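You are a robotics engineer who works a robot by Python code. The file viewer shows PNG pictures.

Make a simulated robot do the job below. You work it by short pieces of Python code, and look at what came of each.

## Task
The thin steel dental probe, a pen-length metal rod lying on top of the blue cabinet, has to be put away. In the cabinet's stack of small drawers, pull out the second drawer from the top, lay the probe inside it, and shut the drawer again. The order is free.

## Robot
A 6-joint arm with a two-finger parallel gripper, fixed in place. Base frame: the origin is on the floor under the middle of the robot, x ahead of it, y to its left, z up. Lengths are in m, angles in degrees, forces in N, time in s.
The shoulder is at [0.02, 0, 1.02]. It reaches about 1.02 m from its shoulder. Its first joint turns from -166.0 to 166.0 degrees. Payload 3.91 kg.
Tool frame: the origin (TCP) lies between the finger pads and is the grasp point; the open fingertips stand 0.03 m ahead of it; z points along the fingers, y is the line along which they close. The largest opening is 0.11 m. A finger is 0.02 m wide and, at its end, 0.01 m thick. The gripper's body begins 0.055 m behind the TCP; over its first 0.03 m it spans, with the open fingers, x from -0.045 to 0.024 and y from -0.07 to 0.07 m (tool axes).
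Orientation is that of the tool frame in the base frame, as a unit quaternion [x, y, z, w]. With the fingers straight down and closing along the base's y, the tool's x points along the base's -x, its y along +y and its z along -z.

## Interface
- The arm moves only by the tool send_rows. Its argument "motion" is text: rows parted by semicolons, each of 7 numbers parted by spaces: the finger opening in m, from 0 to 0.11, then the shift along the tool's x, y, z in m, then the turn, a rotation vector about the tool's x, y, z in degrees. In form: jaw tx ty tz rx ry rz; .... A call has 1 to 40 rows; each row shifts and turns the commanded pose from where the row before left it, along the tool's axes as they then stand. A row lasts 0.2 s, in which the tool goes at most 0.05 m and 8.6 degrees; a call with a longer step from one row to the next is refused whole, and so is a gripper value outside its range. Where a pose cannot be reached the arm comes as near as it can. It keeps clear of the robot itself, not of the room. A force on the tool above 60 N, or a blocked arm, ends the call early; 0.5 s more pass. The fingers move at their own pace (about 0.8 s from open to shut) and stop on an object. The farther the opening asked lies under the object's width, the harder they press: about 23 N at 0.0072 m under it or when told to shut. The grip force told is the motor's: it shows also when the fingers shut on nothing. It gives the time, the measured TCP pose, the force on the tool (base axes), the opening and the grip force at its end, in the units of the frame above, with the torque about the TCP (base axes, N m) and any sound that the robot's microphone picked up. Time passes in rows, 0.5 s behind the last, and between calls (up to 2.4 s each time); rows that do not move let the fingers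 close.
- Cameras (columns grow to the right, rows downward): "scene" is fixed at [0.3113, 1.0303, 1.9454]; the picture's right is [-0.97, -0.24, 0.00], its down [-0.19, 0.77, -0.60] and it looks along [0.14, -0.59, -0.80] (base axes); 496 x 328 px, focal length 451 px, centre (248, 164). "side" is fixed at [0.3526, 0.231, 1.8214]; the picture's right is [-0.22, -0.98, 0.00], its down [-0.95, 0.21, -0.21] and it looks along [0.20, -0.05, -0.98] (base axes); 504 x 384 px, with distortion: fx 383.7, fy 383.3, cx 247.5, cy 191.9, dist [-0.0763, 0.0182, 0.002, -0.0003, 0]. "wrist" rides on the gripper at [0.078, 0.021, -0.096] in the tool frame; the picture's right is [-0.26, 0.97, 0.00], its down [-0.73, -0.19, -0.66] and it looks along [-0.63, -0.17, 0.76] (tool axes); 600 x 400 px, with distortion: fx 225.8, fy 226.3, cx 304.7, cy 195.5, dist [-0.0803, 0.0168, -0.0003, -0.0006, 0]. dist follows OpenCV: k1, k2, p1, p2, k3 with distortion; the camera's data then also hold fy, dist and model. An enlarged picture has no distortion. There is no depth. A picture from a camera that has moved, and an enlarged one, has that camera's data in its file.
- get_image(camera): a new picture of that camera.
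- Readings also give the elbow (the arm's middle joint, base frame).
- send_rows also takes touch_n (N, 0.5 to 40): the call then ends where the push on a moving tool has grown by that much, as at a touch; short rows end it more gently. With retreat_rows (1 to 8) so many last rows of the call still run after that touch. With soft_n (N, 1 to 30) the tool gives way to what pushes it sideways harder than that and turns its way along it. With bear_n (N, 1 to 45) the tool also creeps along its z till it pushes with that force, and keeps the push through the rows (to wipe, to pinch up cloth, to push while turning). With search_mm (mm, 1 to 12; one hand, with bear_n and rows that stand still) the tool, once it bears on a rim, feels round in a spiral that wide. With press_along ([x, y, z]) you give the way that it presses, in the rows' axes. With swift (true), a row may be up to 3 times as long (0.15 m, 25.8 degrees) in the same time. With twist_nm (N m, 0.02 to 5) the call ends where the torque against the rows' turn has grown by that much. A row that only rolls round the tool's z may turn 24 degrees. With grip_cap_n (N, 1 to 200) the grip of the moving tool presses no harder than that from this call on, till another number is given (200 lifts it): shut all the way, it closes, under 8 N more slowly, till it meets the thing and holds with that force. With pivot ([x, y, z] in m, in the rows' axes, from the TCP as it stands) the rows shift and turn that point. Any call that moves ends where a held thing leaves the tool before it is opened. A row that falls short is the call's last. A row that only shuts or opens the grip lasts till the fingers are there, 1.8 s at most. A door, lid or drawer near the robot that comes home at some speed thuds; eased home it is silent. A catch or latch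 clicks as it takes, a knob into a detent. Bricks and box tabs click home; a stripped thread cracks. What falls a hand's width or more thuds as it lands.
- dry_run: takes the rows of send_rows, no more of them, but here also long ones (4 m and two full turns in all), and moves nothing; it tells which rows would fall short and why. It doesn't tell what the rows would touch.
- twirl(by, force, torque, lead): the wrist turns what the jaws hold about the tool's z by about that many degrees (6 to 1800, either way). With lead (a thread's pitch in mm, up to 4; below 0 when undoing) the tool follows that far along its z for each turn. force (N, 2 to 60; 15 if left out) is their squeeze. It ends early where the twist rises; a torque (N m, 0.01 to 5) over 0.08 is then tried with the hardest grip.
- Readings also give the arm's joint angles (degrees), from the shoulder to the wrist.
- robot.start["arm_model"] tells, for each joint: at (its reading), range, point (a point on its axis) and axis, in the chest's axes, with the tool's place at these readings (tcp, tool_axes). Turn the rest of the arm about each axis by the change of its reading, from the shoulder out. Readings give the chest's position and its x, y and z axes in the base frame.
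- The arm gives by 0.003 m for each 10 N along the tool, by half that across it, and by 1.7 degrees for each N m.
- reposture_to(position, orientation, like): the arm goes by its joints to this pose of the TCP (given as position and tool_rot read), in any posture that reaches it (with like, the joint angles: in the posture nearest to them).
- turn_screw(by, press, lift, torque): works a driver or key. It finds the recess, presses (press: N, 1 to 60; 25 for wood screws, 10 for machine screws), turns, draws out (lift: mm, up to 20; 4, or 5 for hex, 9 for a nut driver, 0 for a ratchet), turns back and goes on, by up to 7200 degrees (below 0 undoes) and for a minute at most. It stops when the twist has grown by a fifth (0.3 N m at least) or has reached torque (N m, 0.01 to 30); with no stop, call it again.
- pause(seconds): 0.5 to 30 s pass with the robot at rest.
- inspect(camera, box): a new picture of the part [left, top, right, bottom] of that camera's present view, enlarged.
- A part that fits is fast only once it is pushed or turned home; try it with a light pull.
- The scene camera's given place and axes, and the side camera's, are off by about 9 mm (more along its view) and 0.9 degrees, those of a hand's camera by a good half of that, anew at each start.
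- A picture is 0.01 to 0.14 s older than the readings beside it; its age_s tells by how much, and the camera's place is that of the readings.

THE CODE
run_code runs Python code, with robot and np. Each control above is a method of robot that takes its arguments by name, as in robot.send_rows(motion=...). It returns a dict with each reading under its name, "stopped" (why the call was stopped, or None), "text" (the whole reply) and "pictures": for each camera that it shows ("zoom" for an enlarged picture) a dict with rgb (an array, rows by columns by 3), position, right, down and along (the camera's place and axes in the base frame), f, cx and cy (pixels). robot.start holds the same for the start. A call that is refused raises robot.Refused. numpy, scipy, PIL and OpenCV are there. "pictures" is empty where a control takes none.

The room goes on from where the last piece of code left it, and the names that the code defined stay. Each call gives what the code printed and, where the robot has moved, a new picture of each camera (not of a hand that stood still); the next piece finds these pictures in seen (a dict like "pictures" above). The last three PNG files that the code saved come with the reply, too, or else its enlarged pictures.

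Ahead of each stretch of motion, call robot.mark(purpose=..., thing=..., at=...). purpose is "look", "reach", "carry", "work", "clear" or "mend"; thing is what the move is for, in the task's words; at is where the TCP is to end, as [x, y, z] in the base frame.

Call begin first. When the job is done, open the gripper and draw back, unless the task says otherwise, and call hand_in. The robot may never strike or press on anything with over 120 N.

Request:
begin()

```text
The code runs in /workdir/runs/start0.
time: 0.0
position: [0.251, 0.414, 0.9939]
tool_rot: [0.0, 1.0, 0.0, 0.0]
contact_force: [-1.3, -0.9, 0.2]
wrist_torque: [0.04, 0.01, -0.01]
width: 0.1098
gripper_force: 0.0
joint angles: [-60.9, 23.2, 0.0, 95.5, 0.0, 61.2, 60.9]
elbow: [0.0859, 0.121, 1.4166]
chest position: [0.0018, -0.0006, 1.0204]
chest axes: [[1.0, 0.0, 0.0], [0.0, 1.0, 0.0], [0.0, 0.0, 1.0]]
at 0 s; pictures: scene, wrist, side
```

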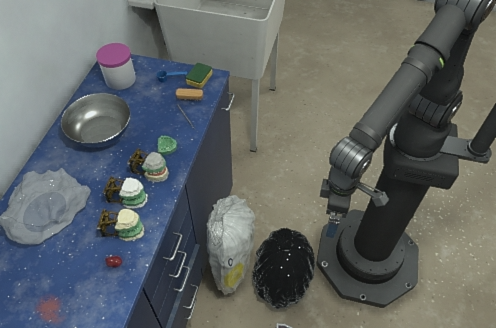

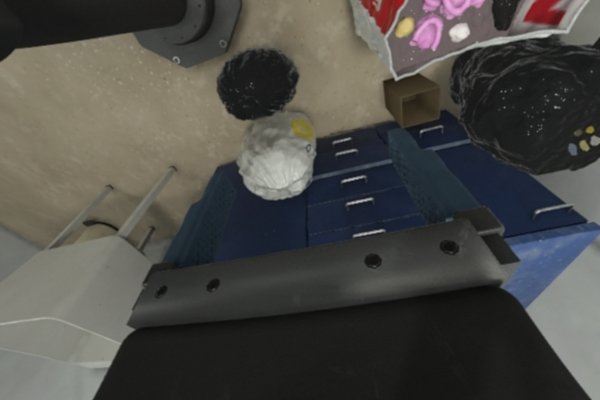

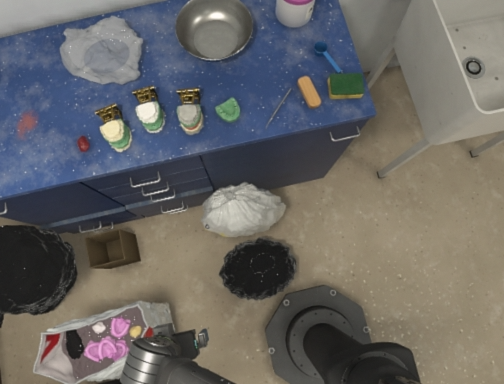

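```python
from PIL import Image
import cv2, json
s=robot.start
print({k:v for k,v in s.items() if k not in('pictures','text')})
for k,p in s['pictures'].items():
    print(k,{a:b for a,b in p.items() if a!='rgb'})
def save(p,name,sc=1):
    im=Image.fromarray(np.asarray(p['rgb']).astype(np.uint8))
    if sc!=1: im=im.resize((int(im.width*sc),int(im.height*sc)),Image.LANCZOS)
    im.save(name)
z1=robot.inspect(camera='side',box=[240,65,330,135])['pictures']['zoom']
z2=robot.inspect(camera='side',box=[70,140,230,260])['pictures']['zoom']
z3=robot.inspect(camera='scene',box=[120,200,250,328])['pictures']['zoom']
for z in (z1,z2,z3): print(z['rgb'].shape,{a:b for a,b in z.items() if a!='rgb'})
```

```text
{'stopped': None, 'time': 0.0, 'position': [0.251, 0.414, 0.9939], 'tool_rot': [0.0, 1.0, 0.0, 0.0], 'contact_force': [-1.3, -0.9, 0.2], 'wrist_torque': [0.04, 0.01, -0.01], 'width': 0.1098, 'gripper_force': 0.0, 'joint angles': [-60.9, 23.2, 0.0, 95.5, 0.0, 61.2, 60.9], 'elbow': [0.0859, 0.121, 1.4166], 'chest position': [0.0018, -0.0006, 1.0204], 'chest axes': [[1.0, 0.0, 0.0], [0.0, 1.0, 0.0], [0.0, 0.0, 1.0]], 'arm_model': {'at': [-60.91, 23.22, 0.0, 95.54, 0.01, 61.23, 60.89], 'range': [[-164.0, 164.0], [-84.0, 118.0], [0.0, 0.0], [2.0, 152.0], [-164.0, 164.0], [-115.0, 115.0], [-172.0, 172.0]], 'point': [[0.02, 0.0, -0.17], [0.02, 0.0, 0.0], [0.0442, 0.0434, 0.1158], [0.0871, 0.1206, 0.3978], [0.1346, 0.206, 0.3099], [0.2506, 0.4144, 0.1791], [0.2506, 0.4144, 0.1091]], 'axis': [[0.0, 0.0, -1.0], [-0.8738, 0.4862, 0.0], [0.0, 0.0, 0.0], [-0.8738, 0.4862, 0.0], [0.4262, 0.766, -0.4812], [-0.8738, 0.4863, 0.0001], [0.0, 0.0002, -1.0]], 'slides': [False, False, False, False, False, False, False], 'tcp': [0.2506, 0.4144, -0.0259], 'tool_axes': [[-1.0, -0.0003, 0.0], [-0.0003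, 1.0, 0.0002], [0.0, 0.0002, -1.0]]}}
scene {'position': array([0.3113, 1.0303, 1.9454]), 'right': array([-0.9708, -0.2397,  0.    ]), 'down': array([-0.1911,  0.774 , -0.6037]), 'along': array([ 0.1447, -0.5861, -0.7972]), 'f': 450.6, 'cx': 248.0, 'cy': 164.0, 'age_s': 0.123}
wrist {'position': array([0.1724, 0.4342, 1.0893]), 'right': array([2.571e-01, 9.664e-01, 1.000e-04]), 'down': array([ 0.7309, -0.1946,  0.6542]), 'along': array([ 0.6323, -0.1681, -0.7563]), 'f': 225.8, 'cx': 304.7, 'cy': 195.5, 'fy': 226.3, 'dist': array([-0.0803,  0.0168, -0.0003, -0.0006,  0.    ]), 'model': 'radial', 'age_s': 0.119}
side {'position': array([0.3526, 0.231 , 1.8214]), 'right': array([-0.2193, -0.9757,  0.    ]), 'down': array([-0.9541,  0.2145, -0.2089]), 'along': array([ 0.2038, -0.0458, -0.9779]), 'f': 383.7, 'cx': 247.5, 'cy': 191.9, 'fy': 383.3, 'dist': array([-0.0763,  0.0182,  0.002 , -0.0003,  0.    ]), 'model': 'radial', 'age_s': 0.095}
(383, 504, 3) {'position': array([0.3526, 0.231 , 1.8214]), 'right': array([-0.2193, -0.9757,  0.    ]), 'down': array([-0.9541,  0.2145, -0.2089]), 'along': array([ 0.2038, -0.0458, -0.9779]), 'f': 2045.7, 'cx': 48.9, 'cy': 687.1, 'age_s': 0.095}
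(383, 504, 3) {'position': array([0.3526, 0.231 , 1.8214]), 'right': array([-0.2193, -0.9757,  0.    ]), 'down': array([-0.9541,  0.2145, -0.2089]), 'along': array([ 0.2038, -0.0458, -0.9779]), 'f': 1184.7, 'cx': 557.9, 'cy': 166.5, 'age_s': 0.095}
(328, 496, 3) {'position': array([0.3113, 1.0303, 1.9454]), 'right': array([-0.9708, -0.2397,  0.    ]), 'down': array([-0.1911,  0.774 , -0.6037]), 'along': array([ 0.1447, -0.5861, -0.7972]), 'f': 1154.6, 'cx': 409.4, 'cy': -92.2, 'age_s': 0.123}
at 0 s; pictures: 002_zoom.png, 003_zoom.png, 004_zoom.png
```

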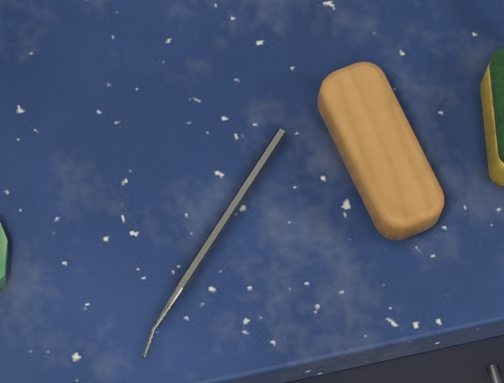

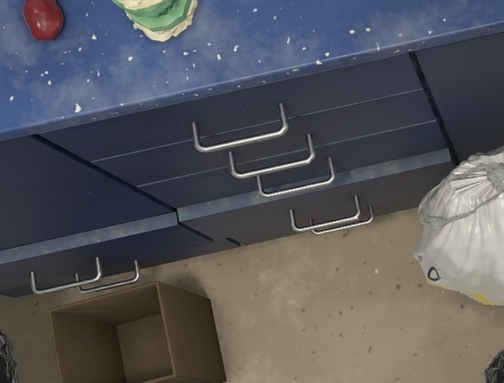

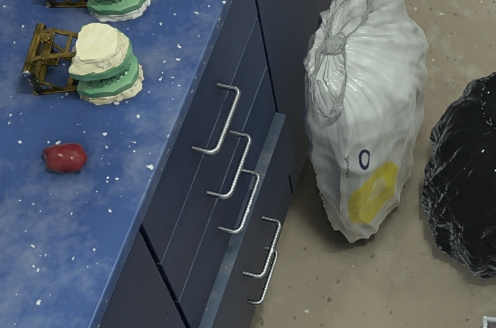

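```python
z4=robot.inspect(camera='scene',box=[150,85,232,140])['pictures']['zoom']
z5=robot.inspect(camera='wrist',box=[270,110,480,250])['pictures']['zoom']
z6=robot.inspect(camera='scene',box=[140,220,230,300])['pictures']['zoom']
for z in (z4,z5,z6): print(z['rgb'].shape,{a:b for a,b in z.items() if a!='rgb'})
save(z4,'a.png',2);save(z5,'b.png',2);save(z6,'c.png',2)
```

```text
(328, 496, 3) {'position': array([0.3113, 1.0303, 1.9454]), 'right': array([-0.9708, -0.2397,  0.    ]), 'down': array([-0.1911,  0.774 , -0.6037]), 'along': array([ 0.1447, -0.5861, -0.7972]), 'f': 2687.1, 'cx': 587.9, 'cy': 471.1, 'age_s': 0.123}
(396, 600, 3) {'position': array([0.1724, 0.4342, 1.0893]), 'right': array([2.571e-01, 9.664e-01, 1.000e-04]), 'down': array([ 0.7309, -0.1946,  0.6542]), 'along': array([ 0.6323, -0.1681, -0.7563]), 'f': 605.3, 'cx': 97.9, 'cy': 242.0, 'age_s': 0.119}
(328, 496, 3) {'position': array([0.3113, 1.0303, 1.9454]), 'right': array([-0.9708, -0.2397,  0.    ]), 'down': array([-0.1911,  0.774 , -0.6037]), 'along': array([ 0.1447, -0.5861, -0.7972]), 'f': 1847.4, 'cx': 506.3, 'cy': -229.6, 'age_s': 0.123}
at 0 s; pictures: a.png, b.png, c.png
```

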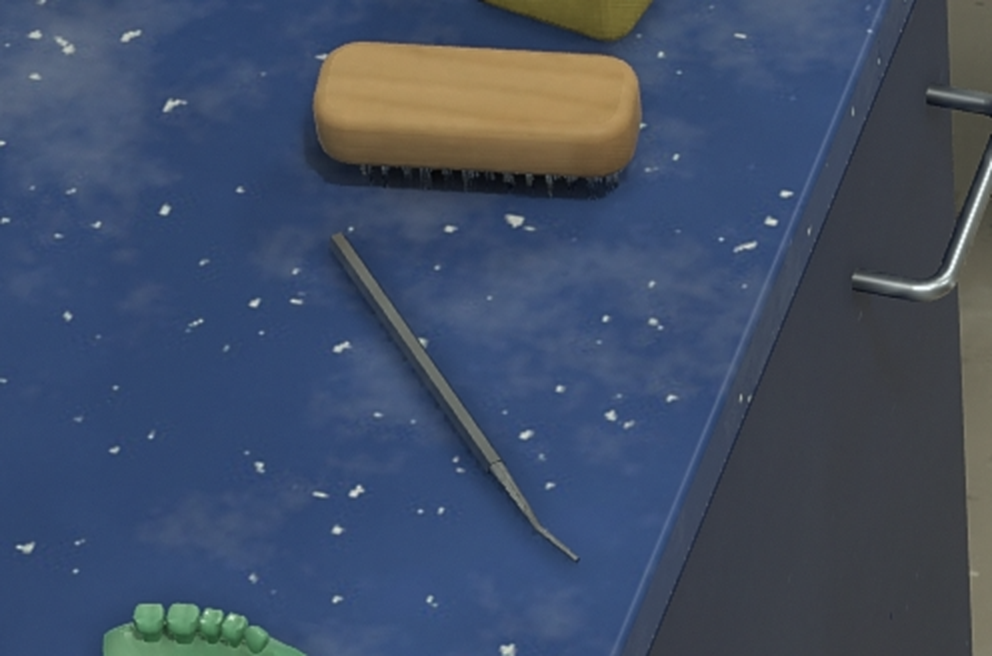

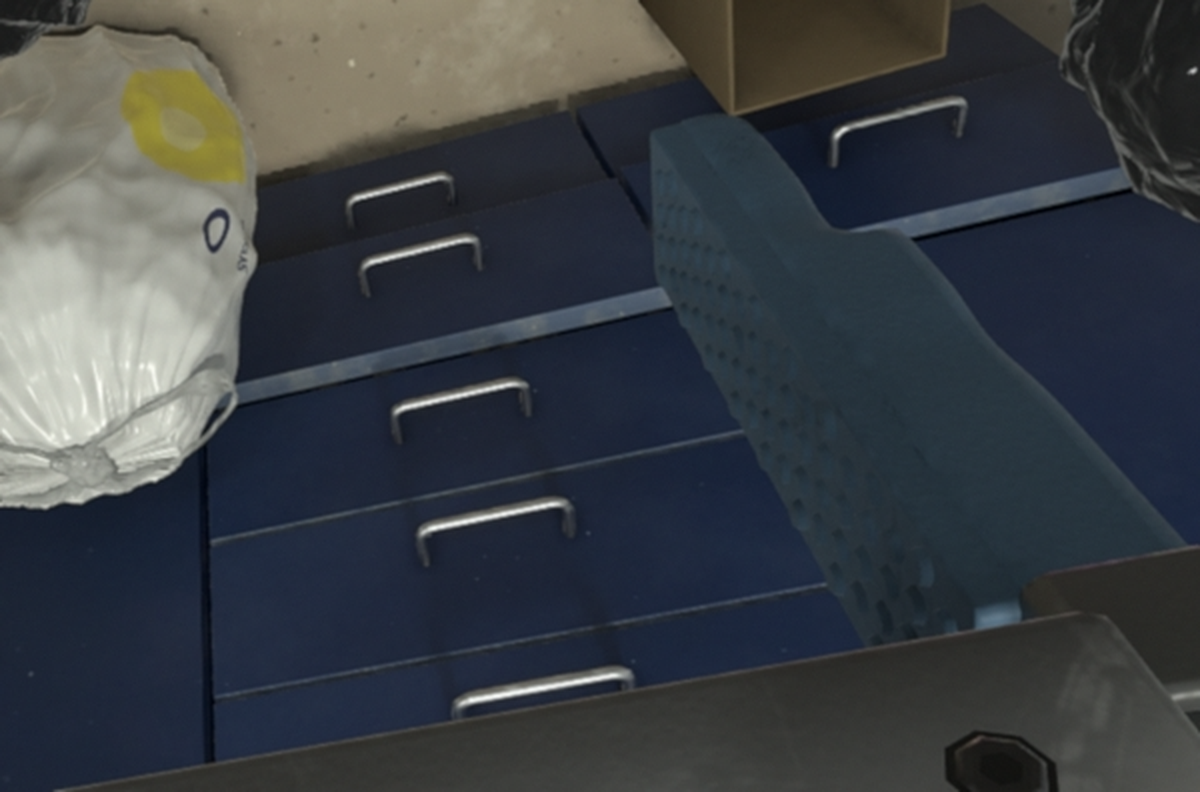

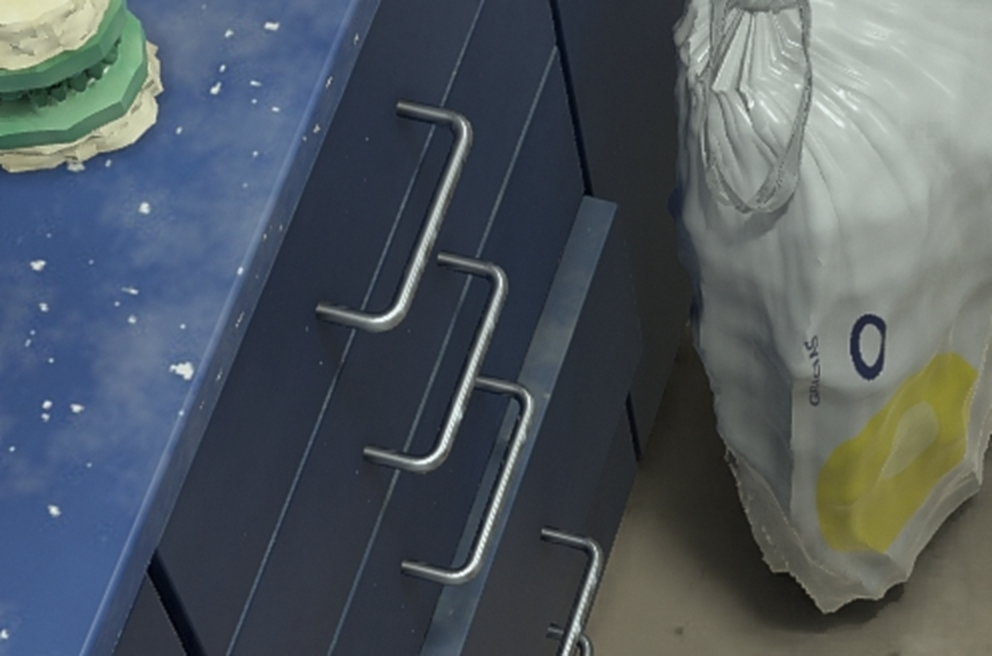

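```python
def ray(p,u,v,sc=1):
    u=(u+0.5)/sc-0.5; v=(v+0.5)/sc-0.5
    if p.get('dist') is not None:
        K=np.array([[p['f'],0,p['cx']],[0,p.get('fy',p['f']),p['cy']],[0,0,1]])
        x,y=cv2.undistortPoints(np.array([[[u,v]]],float),K,np.array(p['dist'],float)).ravel()
    else:
        x=(u-p['cx'])/p['f']; y=(v-p['cy'])/p['f']
    d=x*np.array(p['right'])+y*np.array(p['down'])+np.array(p['along'])
    return np.array(p['position'],float),d/np.linalg.norm(d)
def tri(*rs):
    A=np.zeros((3,3));b=np.zeros(3)
    for o,d in rs:
        M=np.eye(3)-np.outer(d,d);A+=M;b+=M@o
    X=np.linalg.solve(A,b)
    return X.round(4),[round(float(np.linalg.norm(np.cross(X-o,d))),4) for o,d in rs]
def proj(p,X,sc=1):
    d=np.array(X,float)-p['position']; x,y,z=d@p['right'],d@p['down'],d@p['along']
    x/=z;y/=z
    if p.get('dist') is not None:
        k1,k2,p1,p2,k3=p['dist'];r2=x*x+y*y;k=1+k1*r2+k2*r2*r2+k3*r2**3
        x,y=x*k+2*p1*x*y+p2*(r2+2*x*x),y*k+p1*(r2+2*y*y)+2*p2*x*y
    return (np.array([p['f']*x+p['cx'],p.get('fy',p['f'])*y+p['cy']])+0.5)*sc-0.5
def onz(r,z):
    o,d=r; return (o+d*(z-o[2])/d[2]).round(4)
print('probe butt',tri(ray(z1,282,130),ray(z4,337,236,2)))
print('probe neck',tri(ray(z1,180,288),ray(z4,496,464,2)))
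print('probe tip',tri(ray(z1,145,357),ray(z4,577,560,2)))
# handle feet; -y foot / +y foot
print('h1 -y',tri(ray(z2,281,104),ray(z6,399,107,2)))
print('h1 +y',tri(ray(z2,194,123),ray(z6,319,311,2)))
print('h2 -y',tri(ray(z2,309,135),ray(z6,439,259,2)),tri(ray(z2,309,135),ray(z6,439,259,2),ray(z5,425,565,2)))
print('h2 +y',tri(ray(z2,231,152),ray(z6,365,453,2)),tri(ray(z2,231,152),ray(z6,365,453,2),ray(z5,570,537,2)))
print('h3 -y',tri(ray(z2,330,158),ray(z6,474,383,2),ray(z5,398,443,2)))
print('h3 +y',tri(ray(z2,259,176),ray(z6,403,567,2),ray(z5,527,416,2)))
print('h2 corner -y',tri(ray(z2,312,160),ray(z6,503,272,2),ray(z5,421,530,2)))
print('h2 corner +y',tri(ray(z2,234,177),ray(z6,432,467,2),ray(z5,570,500,2)))
print('speck',tri(ray(z1,346,205),ray(z4,515,220,2)),tri(ray(z1,219,174),ray(z4,342,347,2)),tri(ray(z1,76,357),ray(z4,507,650,2)))
z7=robot.inspect(camera='side',box=[110,155,194,219])['pictures']['zoom']
save(z7,'a.png',2);save(z1,'b.png',2)
```

```text
probe butt (array([ 0.8291, -0.0057,  0.8053]), [0.0067, 0.0067])
probe neck (array([0.7549, 0.0683, 0.8029]), [0.0058, 0.0058])
probe tip (array([0.7226, 0.0947, 0.7992]), [0.0058, 0.0058])
h1 -y (array([0.7037, 0.4296, 0.6972]), [0.0038, 0.0038])
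h1 +y (array([0.7037, 0.5159, 0.6967]), [0.0036, 0.0036])
h2 -y (array([0.7044, 0.429 , 0.5664]), [0.0033, 0.0033]) (array([0.7035, 0.4315, 0.57  ]), [0.0044, 0.0035, 0.0038])
h2 +y (array([0.7049, 0.5151, 0.5656]), [0.0029, 0.0029]) (array([0.7038, 0.5174, 0.5691]), [0.0043, 0.0029, 0.0038])
h3 -y (array([0.7038, 0.4308, 0.4513]), [0.0046, 0.0043, 0.0032])
h3 +y (array([0.7031, 0.5168, 0.4516]), [0.0034, 0.0016, 0.0033])
h2 corner -y (array([0.6752, 0.4326, 0.5707]), [0.0041, 0.0033, 0.0046])
h2 corner +y (array([0.6752, 0.5183, 0.5697]), [0.0044, 0.0029, 0.005])
speck (array([ 0.7824, -0.0303,  0.7988]), [0.0065, 0.0065]) (array([0.8147, 0.0323, 0.7999]), [0.0062, 0.0062]) (array([0.7315, 0.1301, 0.7977]), [0.0054, 0.0054])
at 0 s; pictures: a.png, b.png
```

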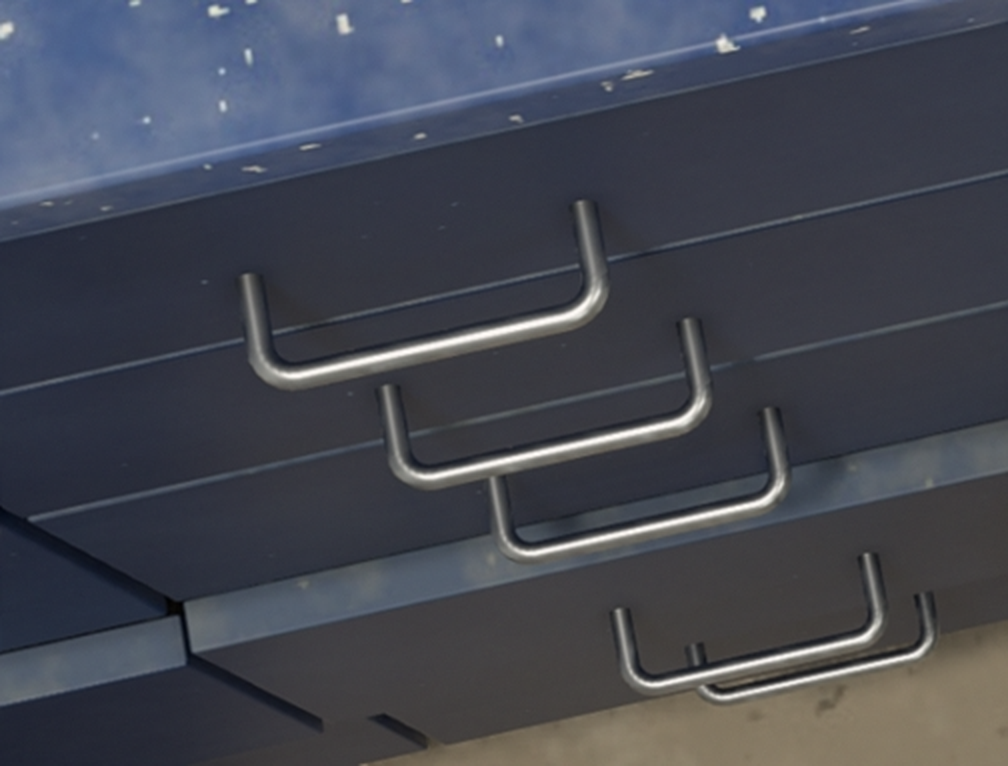

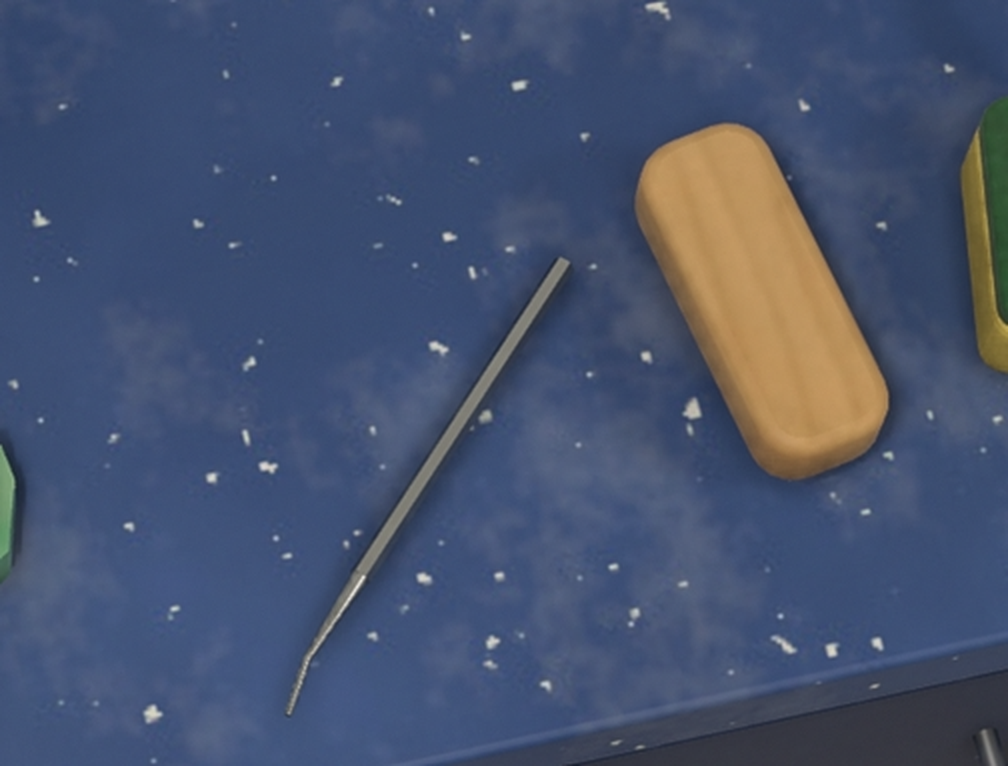

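```python
from scipy.spatial.transform import Rotation as Rot, Slerp
from scipy.optimize import least_squares
print('bag knot',tri(ray(z3,332,45),ray(z5,85,465,2)))
print('bag O',tri(ray(z3,364,159),ray(z5,217,230,2),ray(z2,433,273)))
def onx(r,x):
    o,d=r; return (o+d*(x-o[0])/d[0]).round(4)
print('drawer2 top',onx(ray(z2,93,161),0.704),onx(ray(z2,422,90),0.704),'bottom',onx(ray(z2,137,185),0.704),onx(ray(z2,435,121),0.704))
print('w',onx(ray(z5,215,697,2),0.704),onx(ray(z5,211,543,2),0.704),onx(ray(z5,425,565,2),0.704),onx(ray(z5,570,537,2),0.704))
print('bar2',onz(ray(z7,550,452,2),0.568),onz(ray(z7,389,386,2),0.568),onz(ray(z7,689,320,2),0.568))
print('edge',onz(ray(z7,500,92,2),0.8))
am=s['arm_model']; ch=np.array([0,0,1.02])
idx=[0,1,3,4,5,6]
def fk(q,pts=False):
    R=np.eye(3);t=np.zeros(3);P=[]
    for k,i in enumerate(idx):
        a=np.array(am['axis'][i]);a=a/np.linalg.norm(a);p=np.array(am['point'][i])
        P.append(R@p+t+ch)
        Ri=Rot.from_rotvec(a*np.radians(q[k]-am['at'][i])).as_matrix()
        t=t+R@(p-Ri@p);R=R@Ri
    pos=R@np.array(am['tcp'])+t+ch;M=R@np.array(am['tool_axes']).T
    return (pos,M,P) if pts else (pos,M)
def ik(p,M,q0):
    def f(q):
        a,b=fk(q);return np.r_[a-p,0.3*Rot.from_matrix(b@M.T).as_rotvec()]
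    r=least_squares(f,q0);return r.x,np.linalg.norm(r.fun)
q0=np.array([am['at'][i] for i in idx])
def Rh(th,sg=1):
    th=np.radians(th);z=np.array([np.cos(th),0,-np.sin(th)]);x=np.array([0,sg,0.]);return np.c_[x,np.cross(z,x),z]
R0=Rot.from_quat(s['tool_rot']).as_matrix();p0=np.array(s['position'])
for sg in (1,-1):
  for th in (20,30):
    q=q0.copy();sl=Slerp([0,1],Rot.from_matrix([R0,Rh(th,sg)]));p1=np.array([0.58,0.474,0.61])
    print(sg,th)
    for t in np.linspace(0,1,11):
        q,e=ik(p0+(p1-p0)*t,sl(t).as_matrix(),q)
        if round(t*10)%2==0:print('  ',q.round(0),round(e,4))
    for x in (0.66,0.55,0.43,0.38):
        q,e=ik(np.array([x,0.474,0.572]),Rh(th,sg),q);print('  x',x,q.round(0),round(e,4))
```

```text
bag knot (array([0.6189, 0.2441, 0.5159]), [0.0003, 0.0003])
bag O (array([0.5532, 0.3437, 0.3829]), [0.0041, 0.0032, 0.004])
drawer2 top [0.704  0.6323 0.6549] [0.704  0.2942 0.6551] bottom [0.704  0.6316 0.5292] [0.704  0.294  0.5265]
w [0.704  0.3039 0.6433] [0.704  0.3028 0.5149] [0.704  0.4353 0.5699] [0.704  0.5213 0.5688]
bar2 [0.679  0.4738 0.568 ] [0.7079 0.5151 0.568 ] [0.7082 0.4286 0.568 ]
edge [0.7063 0.4256 0.8   ]
1 20
   [-61.  23.  96.   0.  61.  61.] 0.0
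   [-57.  30. 101.  -9.  35.  80.] 0.0
   [-55.  42. 101. -54.  16. 137.] 0.0
   [ -54.   57.   95. -116.   25.  213.] 0.0
   [ -53.   73.   81. -121.   42.  234.] 0.0
   [ -52.   91.   58. -113.   54.  240.] 0.0
  x 0.66 [ -47.  101.   39. -112.   47.  231.] 0.0
  x 0.55 [ -55.   96.   57. -113.   56.  243.] 0.0
  x 0.43 [ -65.   93.   69. -107.   63.  251.] 0.0
  x 0.38 [ -71.   92.   72. -103.   65.  253.] 0.0
1 30
   [-61.  23.  96.   0.  61.  61.] 0.0
   [-57.  31.  99.  -7.  38.  78.] 0.0
   [-54.  42.  99. -36.  19. 120.] 0.0
   [-53.  56.  93. -97.  20. 195.] 0.0
   [ -52.   71.   81. -111.   33.  224.] 0.0
   [ -51.   88.   59. -106.   44.  233.] 0.0
  x 0.66 [ -46.   98.   41. -101.   39.  222.] 0.0
  x 0.55 [ -53.   92.   59. -106.   46.  237.] 0.0
  x 0.43 [ -64.   89.   71. -104.   53.  247.] 0.0
  x 0.38 [ -69.   88.   75. -101.   55.  250.] 0.0
-1 20
   [-61.  23.  96.   0.  61.  61.] 0.0
   [-61.  36.  91. -18.  57.  56.] 0.0
   [-61.  49.  86. -39.  53.  56.] 0.0
   [-60.  62.  80. -64.  51.  59.] 0.0
   [-57.  76.  71. -89.  52.  62.] 0.0
   [ -52.   92.   58. -113.   54.   60.] 0.0
  x 0.66 [ -47.  101.   39. -112.   47.   51.] 0.0
  x 0.55 [ -55.   96.   57. -113.   56.   63.] 0.0
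  x 0.43 [ -65.   93.   69. -107.   63.   71.] 0.0
  x 0.38 [ -71.   92.   72. -103.   65.   73.] 0.0
-1 30
   [-61.  23.  96.   0.  61.  61.] 0.0
   [-60.  36.  91. -16.  56.  53.] 0.0
   [-59.  48.  86. -35.  51.  50.] 0.0
   [-58.  61.  80. -57.  46.  51.] 0.0
   [-55.  74.  72. -82.  45.  53.] 0.0
   [ -51.   88.   59. -106.   44.   53.] 0.0
  x 0.66 [ -46.   98.   41. -101.   39.   42.] 0.0
  x 0.55 [ -53.   92.   59. -106.   46.   57.] 0.0
  x 0.43 [ -64.   89.   71. -104.   53.   67.] 0.0
  x 0.38 [ -69.   88.   75. -101.   55.   70.] 0.0
at 0 s; pictures: none, as the robot has not moved
```

```python
cmd={'p':p0.copy(),'R':R0.copy(),'w':0.11}
def rows_from(poses):
    p,R=cmd['p'].copy(),cmd['R'].copy();out=[]
    for (P,M,w) in poses:
        d=R.T@(P-p);rv=np.degrees(Rot.from_matrix(R.T@M).as_rotvec())
        out.append('%.4f %.5f %.5f %.5f %.4f %.4f %.4f'%(w,*d,*rv));p,R=P,M
    return '; '.join(out)
def ease(n,a=0.25):
    t=np.linspace(0,1,2001);v=np.minimum(1,np.minimum(t,1-t)/a);c=np.cumsum(v);c=(c-c[0])/(c[-1]-c[0])
    return np.interp(np.arange(1,n+1)/n,t,c)
def bez(ctrl,t):
    P=[np.array(c,float) for c in ctrl]
    while len(P)>1:P=[a+(b-a)*t for a,b in zip(P[:-1],P[1:])]
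    return P[0]
def path(ctrl,M=None,w=None,n=None,rr=(0,1),wr=(0,1),vmax=0.044,amax=7.8):
    M=cmd['R'] if M is None else M;w=cmd['w'] if w is None else w
    ctrl=[cmd['p']]+list(ctrl);T=np.linspace(0,1,400);C=np.array([bez(ctrl,t) for t in T])
    L=np.r_[0,np.cumsum(np.linalg.norm(np.diff(C,axis=0),axis=1))+1e-12*np.arange(1,400)];L/=L[-1]
    sl=Slerp([0,1],Rot.from_matrix([cmd['R'],M]))
    for k in ([n] if n else range(2,41)):
        out=[]
        for u in ease(k):
            out.append((bez(ctrl,np.interp(u,L,T)),sl(np.clip((u-rr[0])/(rr[1]-rr[0]),0,1)).as_matrix(),cmd['w']+(w-cmd['w'])*np.clip((u-wr[0])/(wr[1]-wr[0]),0,1)))
        pr=[(cmd['p'],cmd['R'],0)]+out
        if max(np.linalg.norm(a[0]-b[0]) for a,b in zip(pr,out))<=vmax and max(np.degrees(Rot.from_matrix(a[1].T@b[1]).magnitude()) for a,b in zip(pr,out))<=amax:break
    return out
last=None
def go(poses,**kw):
    global last
    r=robot.send_rows(motion=rows_from(poses),**kw);last=r
    print(r['text'])
    if r['stopped'] or 'soft_n' in kw or 'bear_n' in kw:
        cmd['p']=np.array(r['position']);cmd['R']=Rot.from_quat(r['tool_rot']).as_matrix()
    else: cmd['p'],cmd['R']=poses[-1][0].copy(),poses[-1][1].copy()
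    cmd['w']=poses[-1][2]
    return r
RH=Rh(20,-1);bar=np.array([0.674,0.475,0.569])
pre=bar-0.085*RH[:,2]
ps=path([pre-0.16*RH[:,2]+[0,0,0.03],pre],RH,0.036)
print(len(ps));d=robot.dry_run(motion=rows_from(ps));print(d['text'])
```

```text
19
every row is in reach
at 0 s; pictures: scene, wrist, side
```

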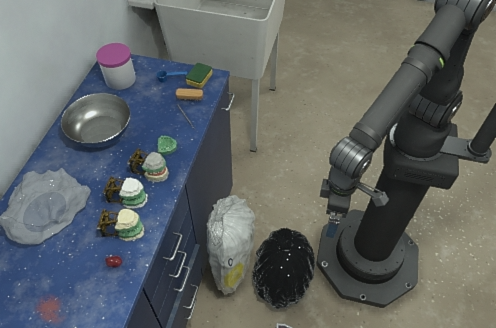

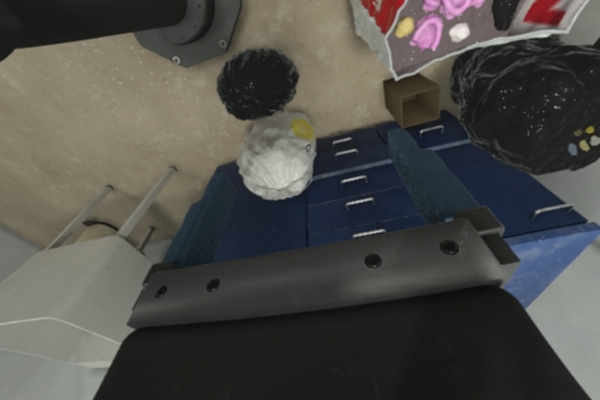

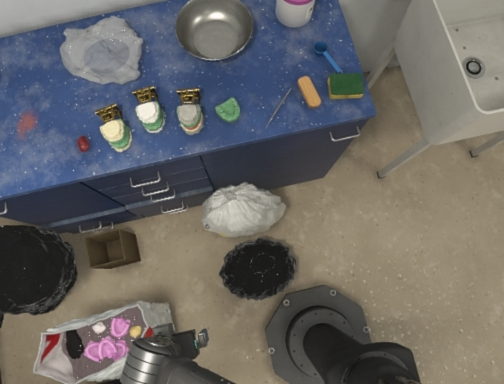

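```python
robot.mark(purpose='reach',thing='handle of the second drawer from the top',at=(bar-0.014*RH[:,2]).tolist())
r=go(ps)
```

```text
time: 4.5
position: [0.5938, 0.4751, 0.5986]
tool_rot: [0.58, -0.579, 0.405, -0.406]
contact_force: [-0.1, -0.1, 0.2]
wrist_torque: [-0.01, -0.02, 0.03]
width: 0.0351
gripper_force: 0.0
joint angles: [-51.3, 93.7, 0.0, 54.1, -113.3, 52.8, 58.5]
elbow: [0.2859, 0.3298, 1.0248]
joints allow a turn about the tool's z of: [110.0, -230.0]
chest position: [0.0018, -0.0006, 1.0204]
chest axes: [[1.0, 0.0, 0.0], [0.0, 1.0, 0.0], [0.0, 0.0, 1.0]]
at 4 s; pictures: scene, wrist, side
```

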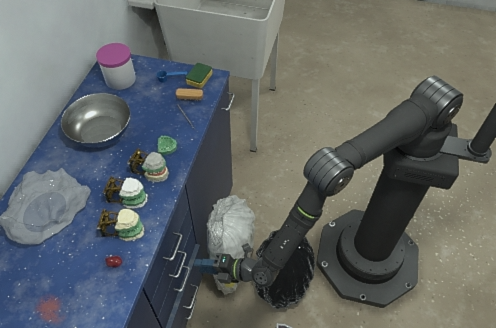

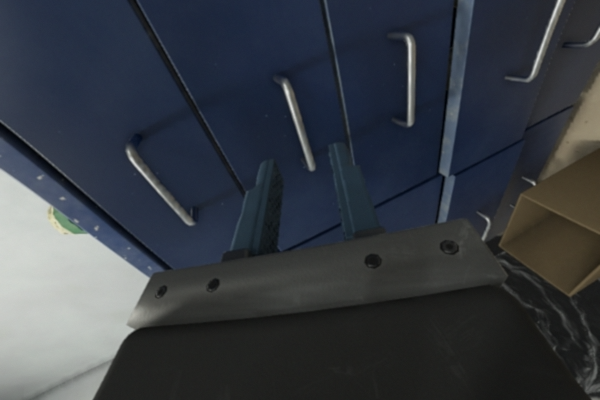

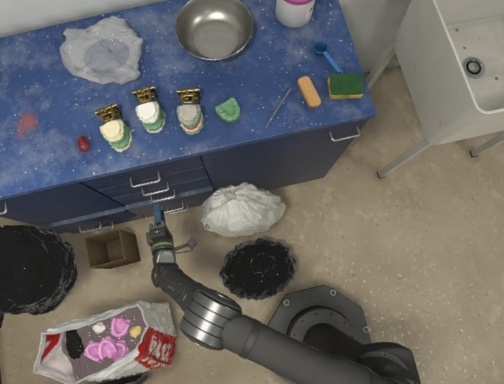

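```python
w1=seen['wrist']
za=robot.inspect(camera='wrist',box=[210,60,390,180])['pictures']['zoom']
zb=robot.inspect(camera='side',box=[115,168,199,232])['pictures']['zoom']
zc=robot.inspect(camera='scene',box=[155,235,237,290])['pictures']['zoom']
def draw(p,pts,name,sc=2):
    im=np.array(Image.fromarray(np.asarray(p['rgb']).astype(np.uint8)).resize((p['rgb'].shape[1]*sc,p['rgb'].shape[0]*sc),Image.LANCZOS))
    for X in pts:
        u,v=proj(p,X,sc);cv2.circle(im,(int(round(u)),int(round(v))),3,(255,0,0),-1)
    Image.fromarray(im).save(name)
def tips(r):
    P=np.array(r['position']);M=Rot.from_quat(r['tool_rot']).as_matrix()
    return [P+M@[0,sg*r['width']/2,0.03] for sg in (1,-1)]
pts=tips(r)+[bar+[0,dy,0] for dy in(-0.043,0,0.043)]+[bar+[0.03,dy,0] for dy in(-0.043,0.043)]
draw(za,pts,'a.png');draw(zb,pts,'b.png');draw(zc,pts,'c.png');print(tips(r))
```

```text
[array([0.61597152, 0.47515297, 0.57183391]), array([0.62799706, 0.47516517, 0.60480961])]
at 4 s; pictures: a.png, b.png, c.png
```

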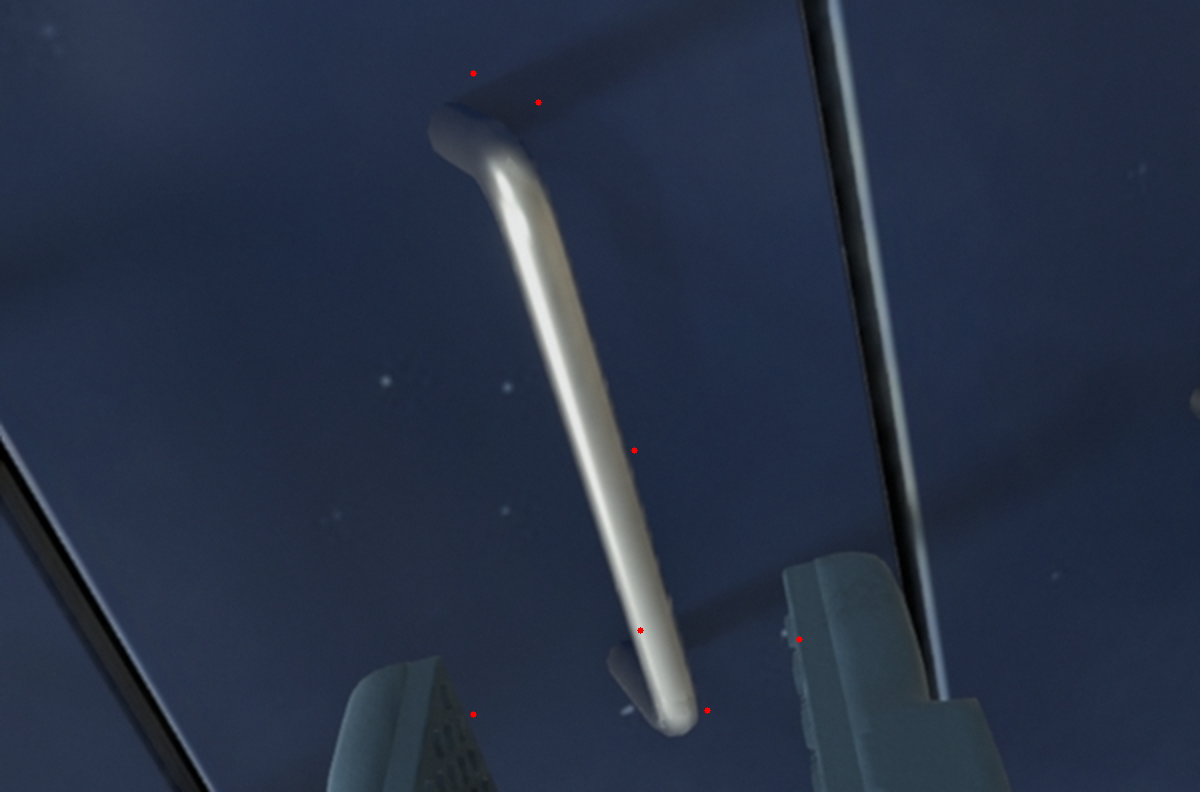

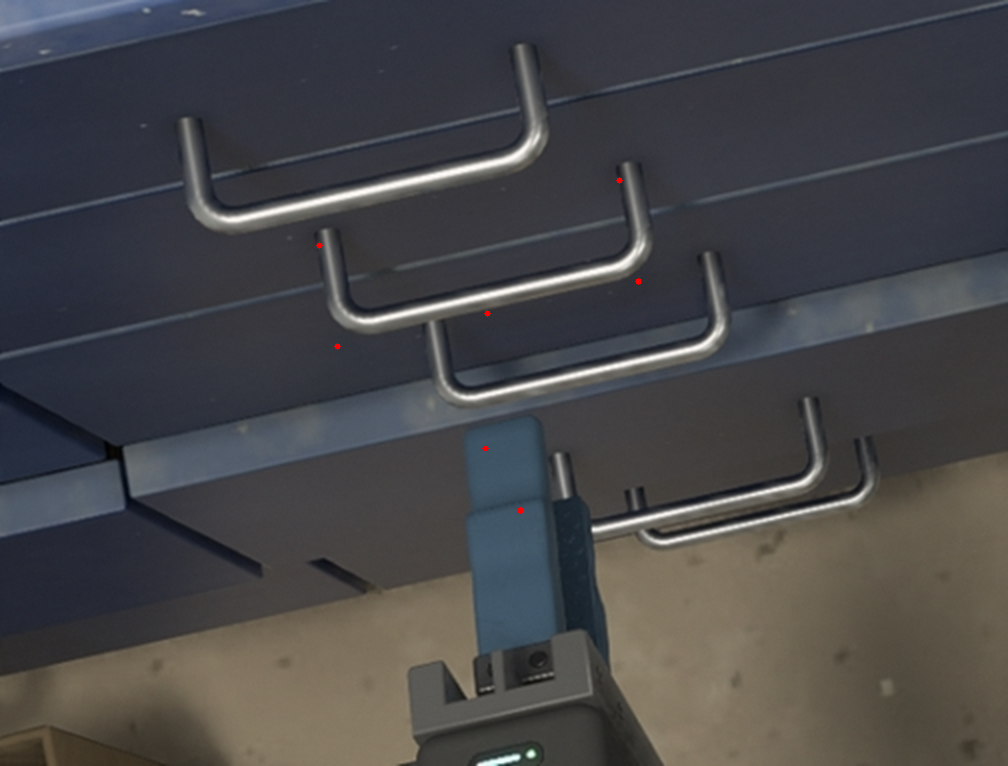

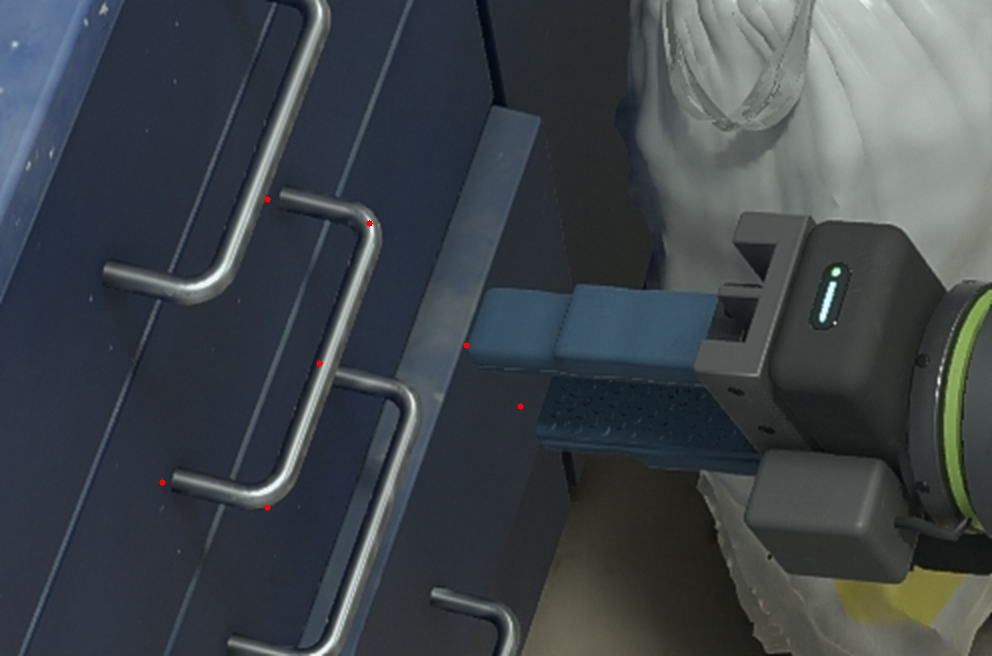

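```python
obs=[] # (cam,pic,u,v,sc,name,sigma px)
def add(cam,p,sc,sig=2,**k):
    for n,(u,v) in k.items(): obs.append((cam,p,u,v,sc,n,sig))
add('side',z1,2,butt=(564,260),neck=(361,574),tip=(289,715),s1=(693,408),s2=(438,347),s3=(152,714),s4=(267,467),s5=(424,578),s6=(449,237),s7=(519,85))
add('scene',z4,2,butt=(337,236),neck=(496,464),tip=(577,560),s1=(515,220),s2=(342,347),s3=(507,650),s4=(356,491),s5=(526,434),s6=(254,303),s7=(165,210))
add('side',zb,2,h1a=(524,45),h1b=(189,119),h2a=(629,163),h2b=(328,230),h3a=(709,254),f_lo=(548,503))
add('scene',zc,2,h1b=(106,271),h2a=(283,198),h2b=(174,480),h3b=(231,642),f_lo=(549,400))
add('scene',z6,2,h1a=(399,107),h3a=(474,383))
add('side',zb,2,4,f_up=(503,424));add('scene',zc,2,4,f_up=(478,322))
add('wrist',z5,2,h2a=(425,563),h2b=(570,535),h3a=(398,441),h3b=(527,414))
add('wrist',za,2,5,h2a=(453,128),h2b=(627,661))
add('wrist',w1,1,1.5,h1a=(138,139),h1b=(194,210),h3a=(391,36),h3b=(395,120))
P=np.array(r['position']);M=Rot.from_quat(r['tool_rot']).as_matrix()
known={'f_lo':P+M@[0,0.0176,0.03],'f_up':P+M@[0,-0.026,0.029]}
def corr(p,c):
    B=np.c_[p['right'],p['down'],p['along']];B2=B@Rot.from_rotvec(c[3:]).as_matrix();q=dict(p)
    q['position']=np.array(p['position'])+B@c[:3];q['right'],q['down'],q['along']=B2.T;return q
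cams=['side','scene','wrist']
def ba():
    names=sorted({o[5] for o in obs})
    X0=[known[n] if n in known else tri(*[ray(o[1],o[2],o[3],o[4]) for o in obs if o[5]==n])[0] for n in names]
    def f(x):
        C=x[:18].reshape(3,6);X=dict(zip(names,x[18:].reshape(-1,3)));e=[]
        for cam,p,u,v,sc,n,sig in obs:e+=list((proj(corr(p,C[cams.index(cam)]),X[n],sc)-[u,v])/sig)
        for i,k in enumerate((1,1,0.55)):e+=list(C[i]/(k*np.array([.005,.005,.008,.009,.009,.009])))
        for n in known:e+=list((X[n]-known[n])/0.001)
        return np.array(e)
    res=least_squares(f,np.r_[np.zeros(18),np.ravel(X0)],loss='soft_l1',x_scale=0.01)
    print('cost',res.cost,'worst',[(obs[i//2][0],obs[i//2][5],round(res.fun[i],1)) for i in np.argsort(-abs(res.fun[:2*len(obs)]))[:4]])
    return dict(zip(cams,res.x[:18].reshape(3,6))),dict(zip(names,res.x[18:].reshape(-1,3)))
C,X=ba()
for k in C:print(k,C[k].round(4))
for k in X:print(k,X[k].round(4))
print('bar',onz(ray(corr(zb,C['side']),490,295,2),(X['h2a'][2]+X['h2b'][2])/2))
```

```text
cost 7.12604132532487 worst [('wrist', 'h1a', np.float64(-1.3)), ('wrist', 'h3b', np.float64(-0.8)), ('wrist', 'h3b', np.float64(-0.6)), ('scene', 'f_up', np.float64(0.6))]
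side [-0.0022  0.001   0.0022 -0.0016 -0.0045 -0.0007]
scene [-0.0007  0.0012 -0.0038  0.0011 -0.006  -0.0099]
wrist [ 0.0003 -0.0017 -0.0033 -0.004   0.0011  0.0107]
butt [0.8344 0.002  0.8054]
f_lo [0.6148 0.4752 0.5717]
f_up [0.6302 0.4753 0.6131]
h1a [0.7058 0.4362 0.6996]
h1b [0.705  0.5225 0.7004]
h2a [0.7058 0.4361 0.5712]
h2b [0.7055 0.5226 0.5712]
h3a [0.7053 0.4363 0.4536]
h3b [0.7056 0.5217 0.4544]
neck [0.7593 0.0758 0.8045]
s1 [ 0.7877 -0.0226  0.7999]
s2 [0.8196 0.04   0.8005]
s3 [0.7351 0.1379 0.8002]
s4 [0.7961 0.0926 0.8008]
s5 [0.7563 0.0591 0.8004]
s6 [0.8506 0.0294 0.8   ]
s7 [8.898e-01 4.000e-04 8.005e-01]
tip [0.7259 0.103  0.8025]
bar [0.6768 0.4811 0.5712]
at 4 s; pictures: none, as the robot has not moved
```

```python
bar=np.array([0.6768,0.4793,0.5712]);gh=bar-0.014*RH[:,2]
robot.mark(purpose='reach',thing='handle of the second drawer from the top',at=gh.tolist())
ps=path([gh],n=5);ps.append((gh,RH,0.0))
r=go(ps)
```

```text
time: 6.7
position: [0.6631, 0.48, 0.5777]
tool_rot: [-0.578, 0.58, -0.405, 0.406]
contact_force: [0.4, -0.6, 3.1]
wrist_torque: [0.03, -0.03, -0.04]
width: 0.0072
gripper_force: 22.8
joint angles: [-46.8, 101.2, 0.0, 37.5, -110.6, 47.1, 49.1]
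elbow: [0.3051, 0.3068, 0.968]
joints allow a turn about the tool's z of: [120.0, -220.0]
chest position: [0.0018, -0.0006, 1.0204]
chest axes: [[1.0, 0.0, 0.0], [0.0, 1.0, 0.0001], [0.0, -0.0001, 1.0]]
at 7 s; pictures: scene, wrist, side
```

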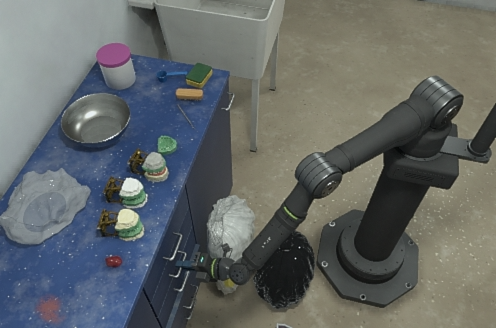

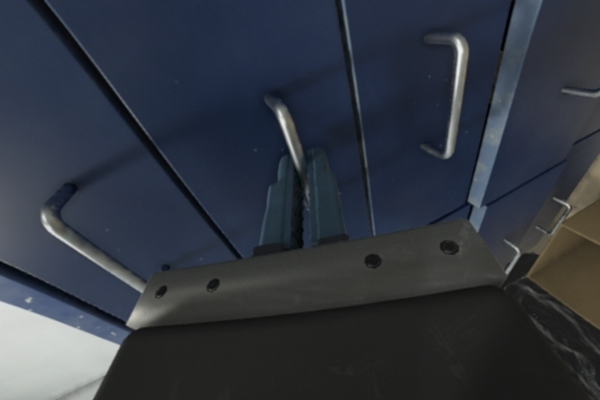

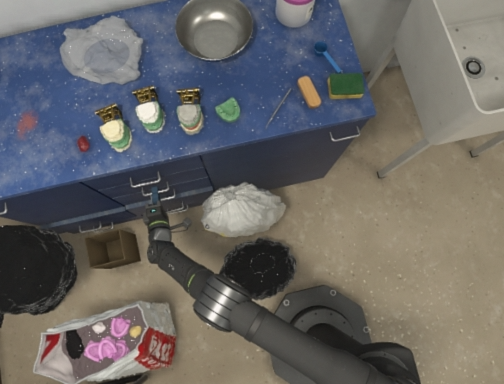

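```python
print(onz(ray(seen['side'],100,15),0.8))
go_=gh+[-0.23,0,0.001]
robot.mark(purpose='work',thing='second drawer from the top: pull it out',at=go_.tolist())
r=go(path([go_],n=15))
```

```text
[1.218  0.5077 0.8   ]
time: 10.1
position: [0.4338, 0.4801, 0.5772]
tool_rot: [-0.579, 0.581, -0.404, 0.406]
contact_force: [2.3, 2.6, 0.8]
wrist_torque: [0.08, -0.06, 0.02]
width: 0.0072
gripper_force: 23.3
joint angles: [-65.2, 92.2, 0.0, 68.0, -106.7, 62.8, 70.0]
elbow: [0.196, 0.3813, 1.0351]
joints allow a turn about the tool's z of: [100.0, -240.0]
chest position: [0.0018, -0.0006, 1.0204]
chest axes: [[1.0, 0.0, 0.0], [0.0, 1.0, 0.0], [0.0, 0.0, 1.0]]
at 10 s; pictures: scene, wrist, side
```

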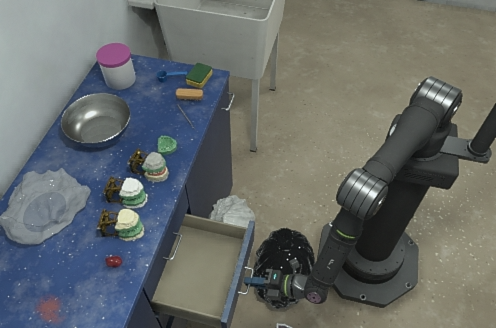

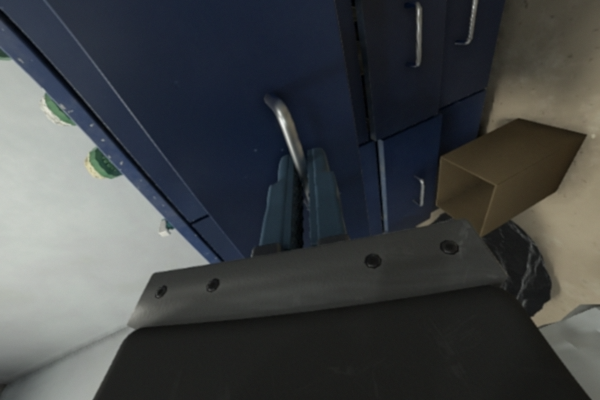

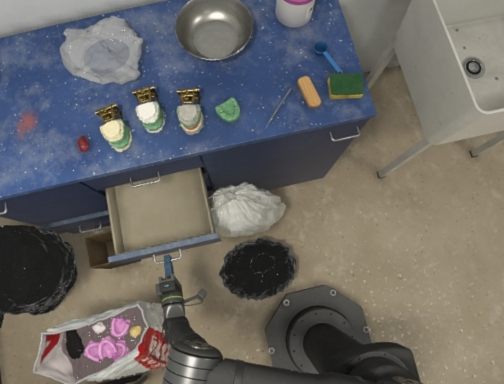

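```python
zd=robot.inspect(camera='side',box=[90,160,240,275])['pictures']['zoom']
ze=robot.inspect(camera='scene',box=[120,205,300,328])['pictures']['zoom']
save(zd,'a.png',2);save(ze,'b.png',2)
```

```text
at 10 s; pictures: a.png, b.png
```

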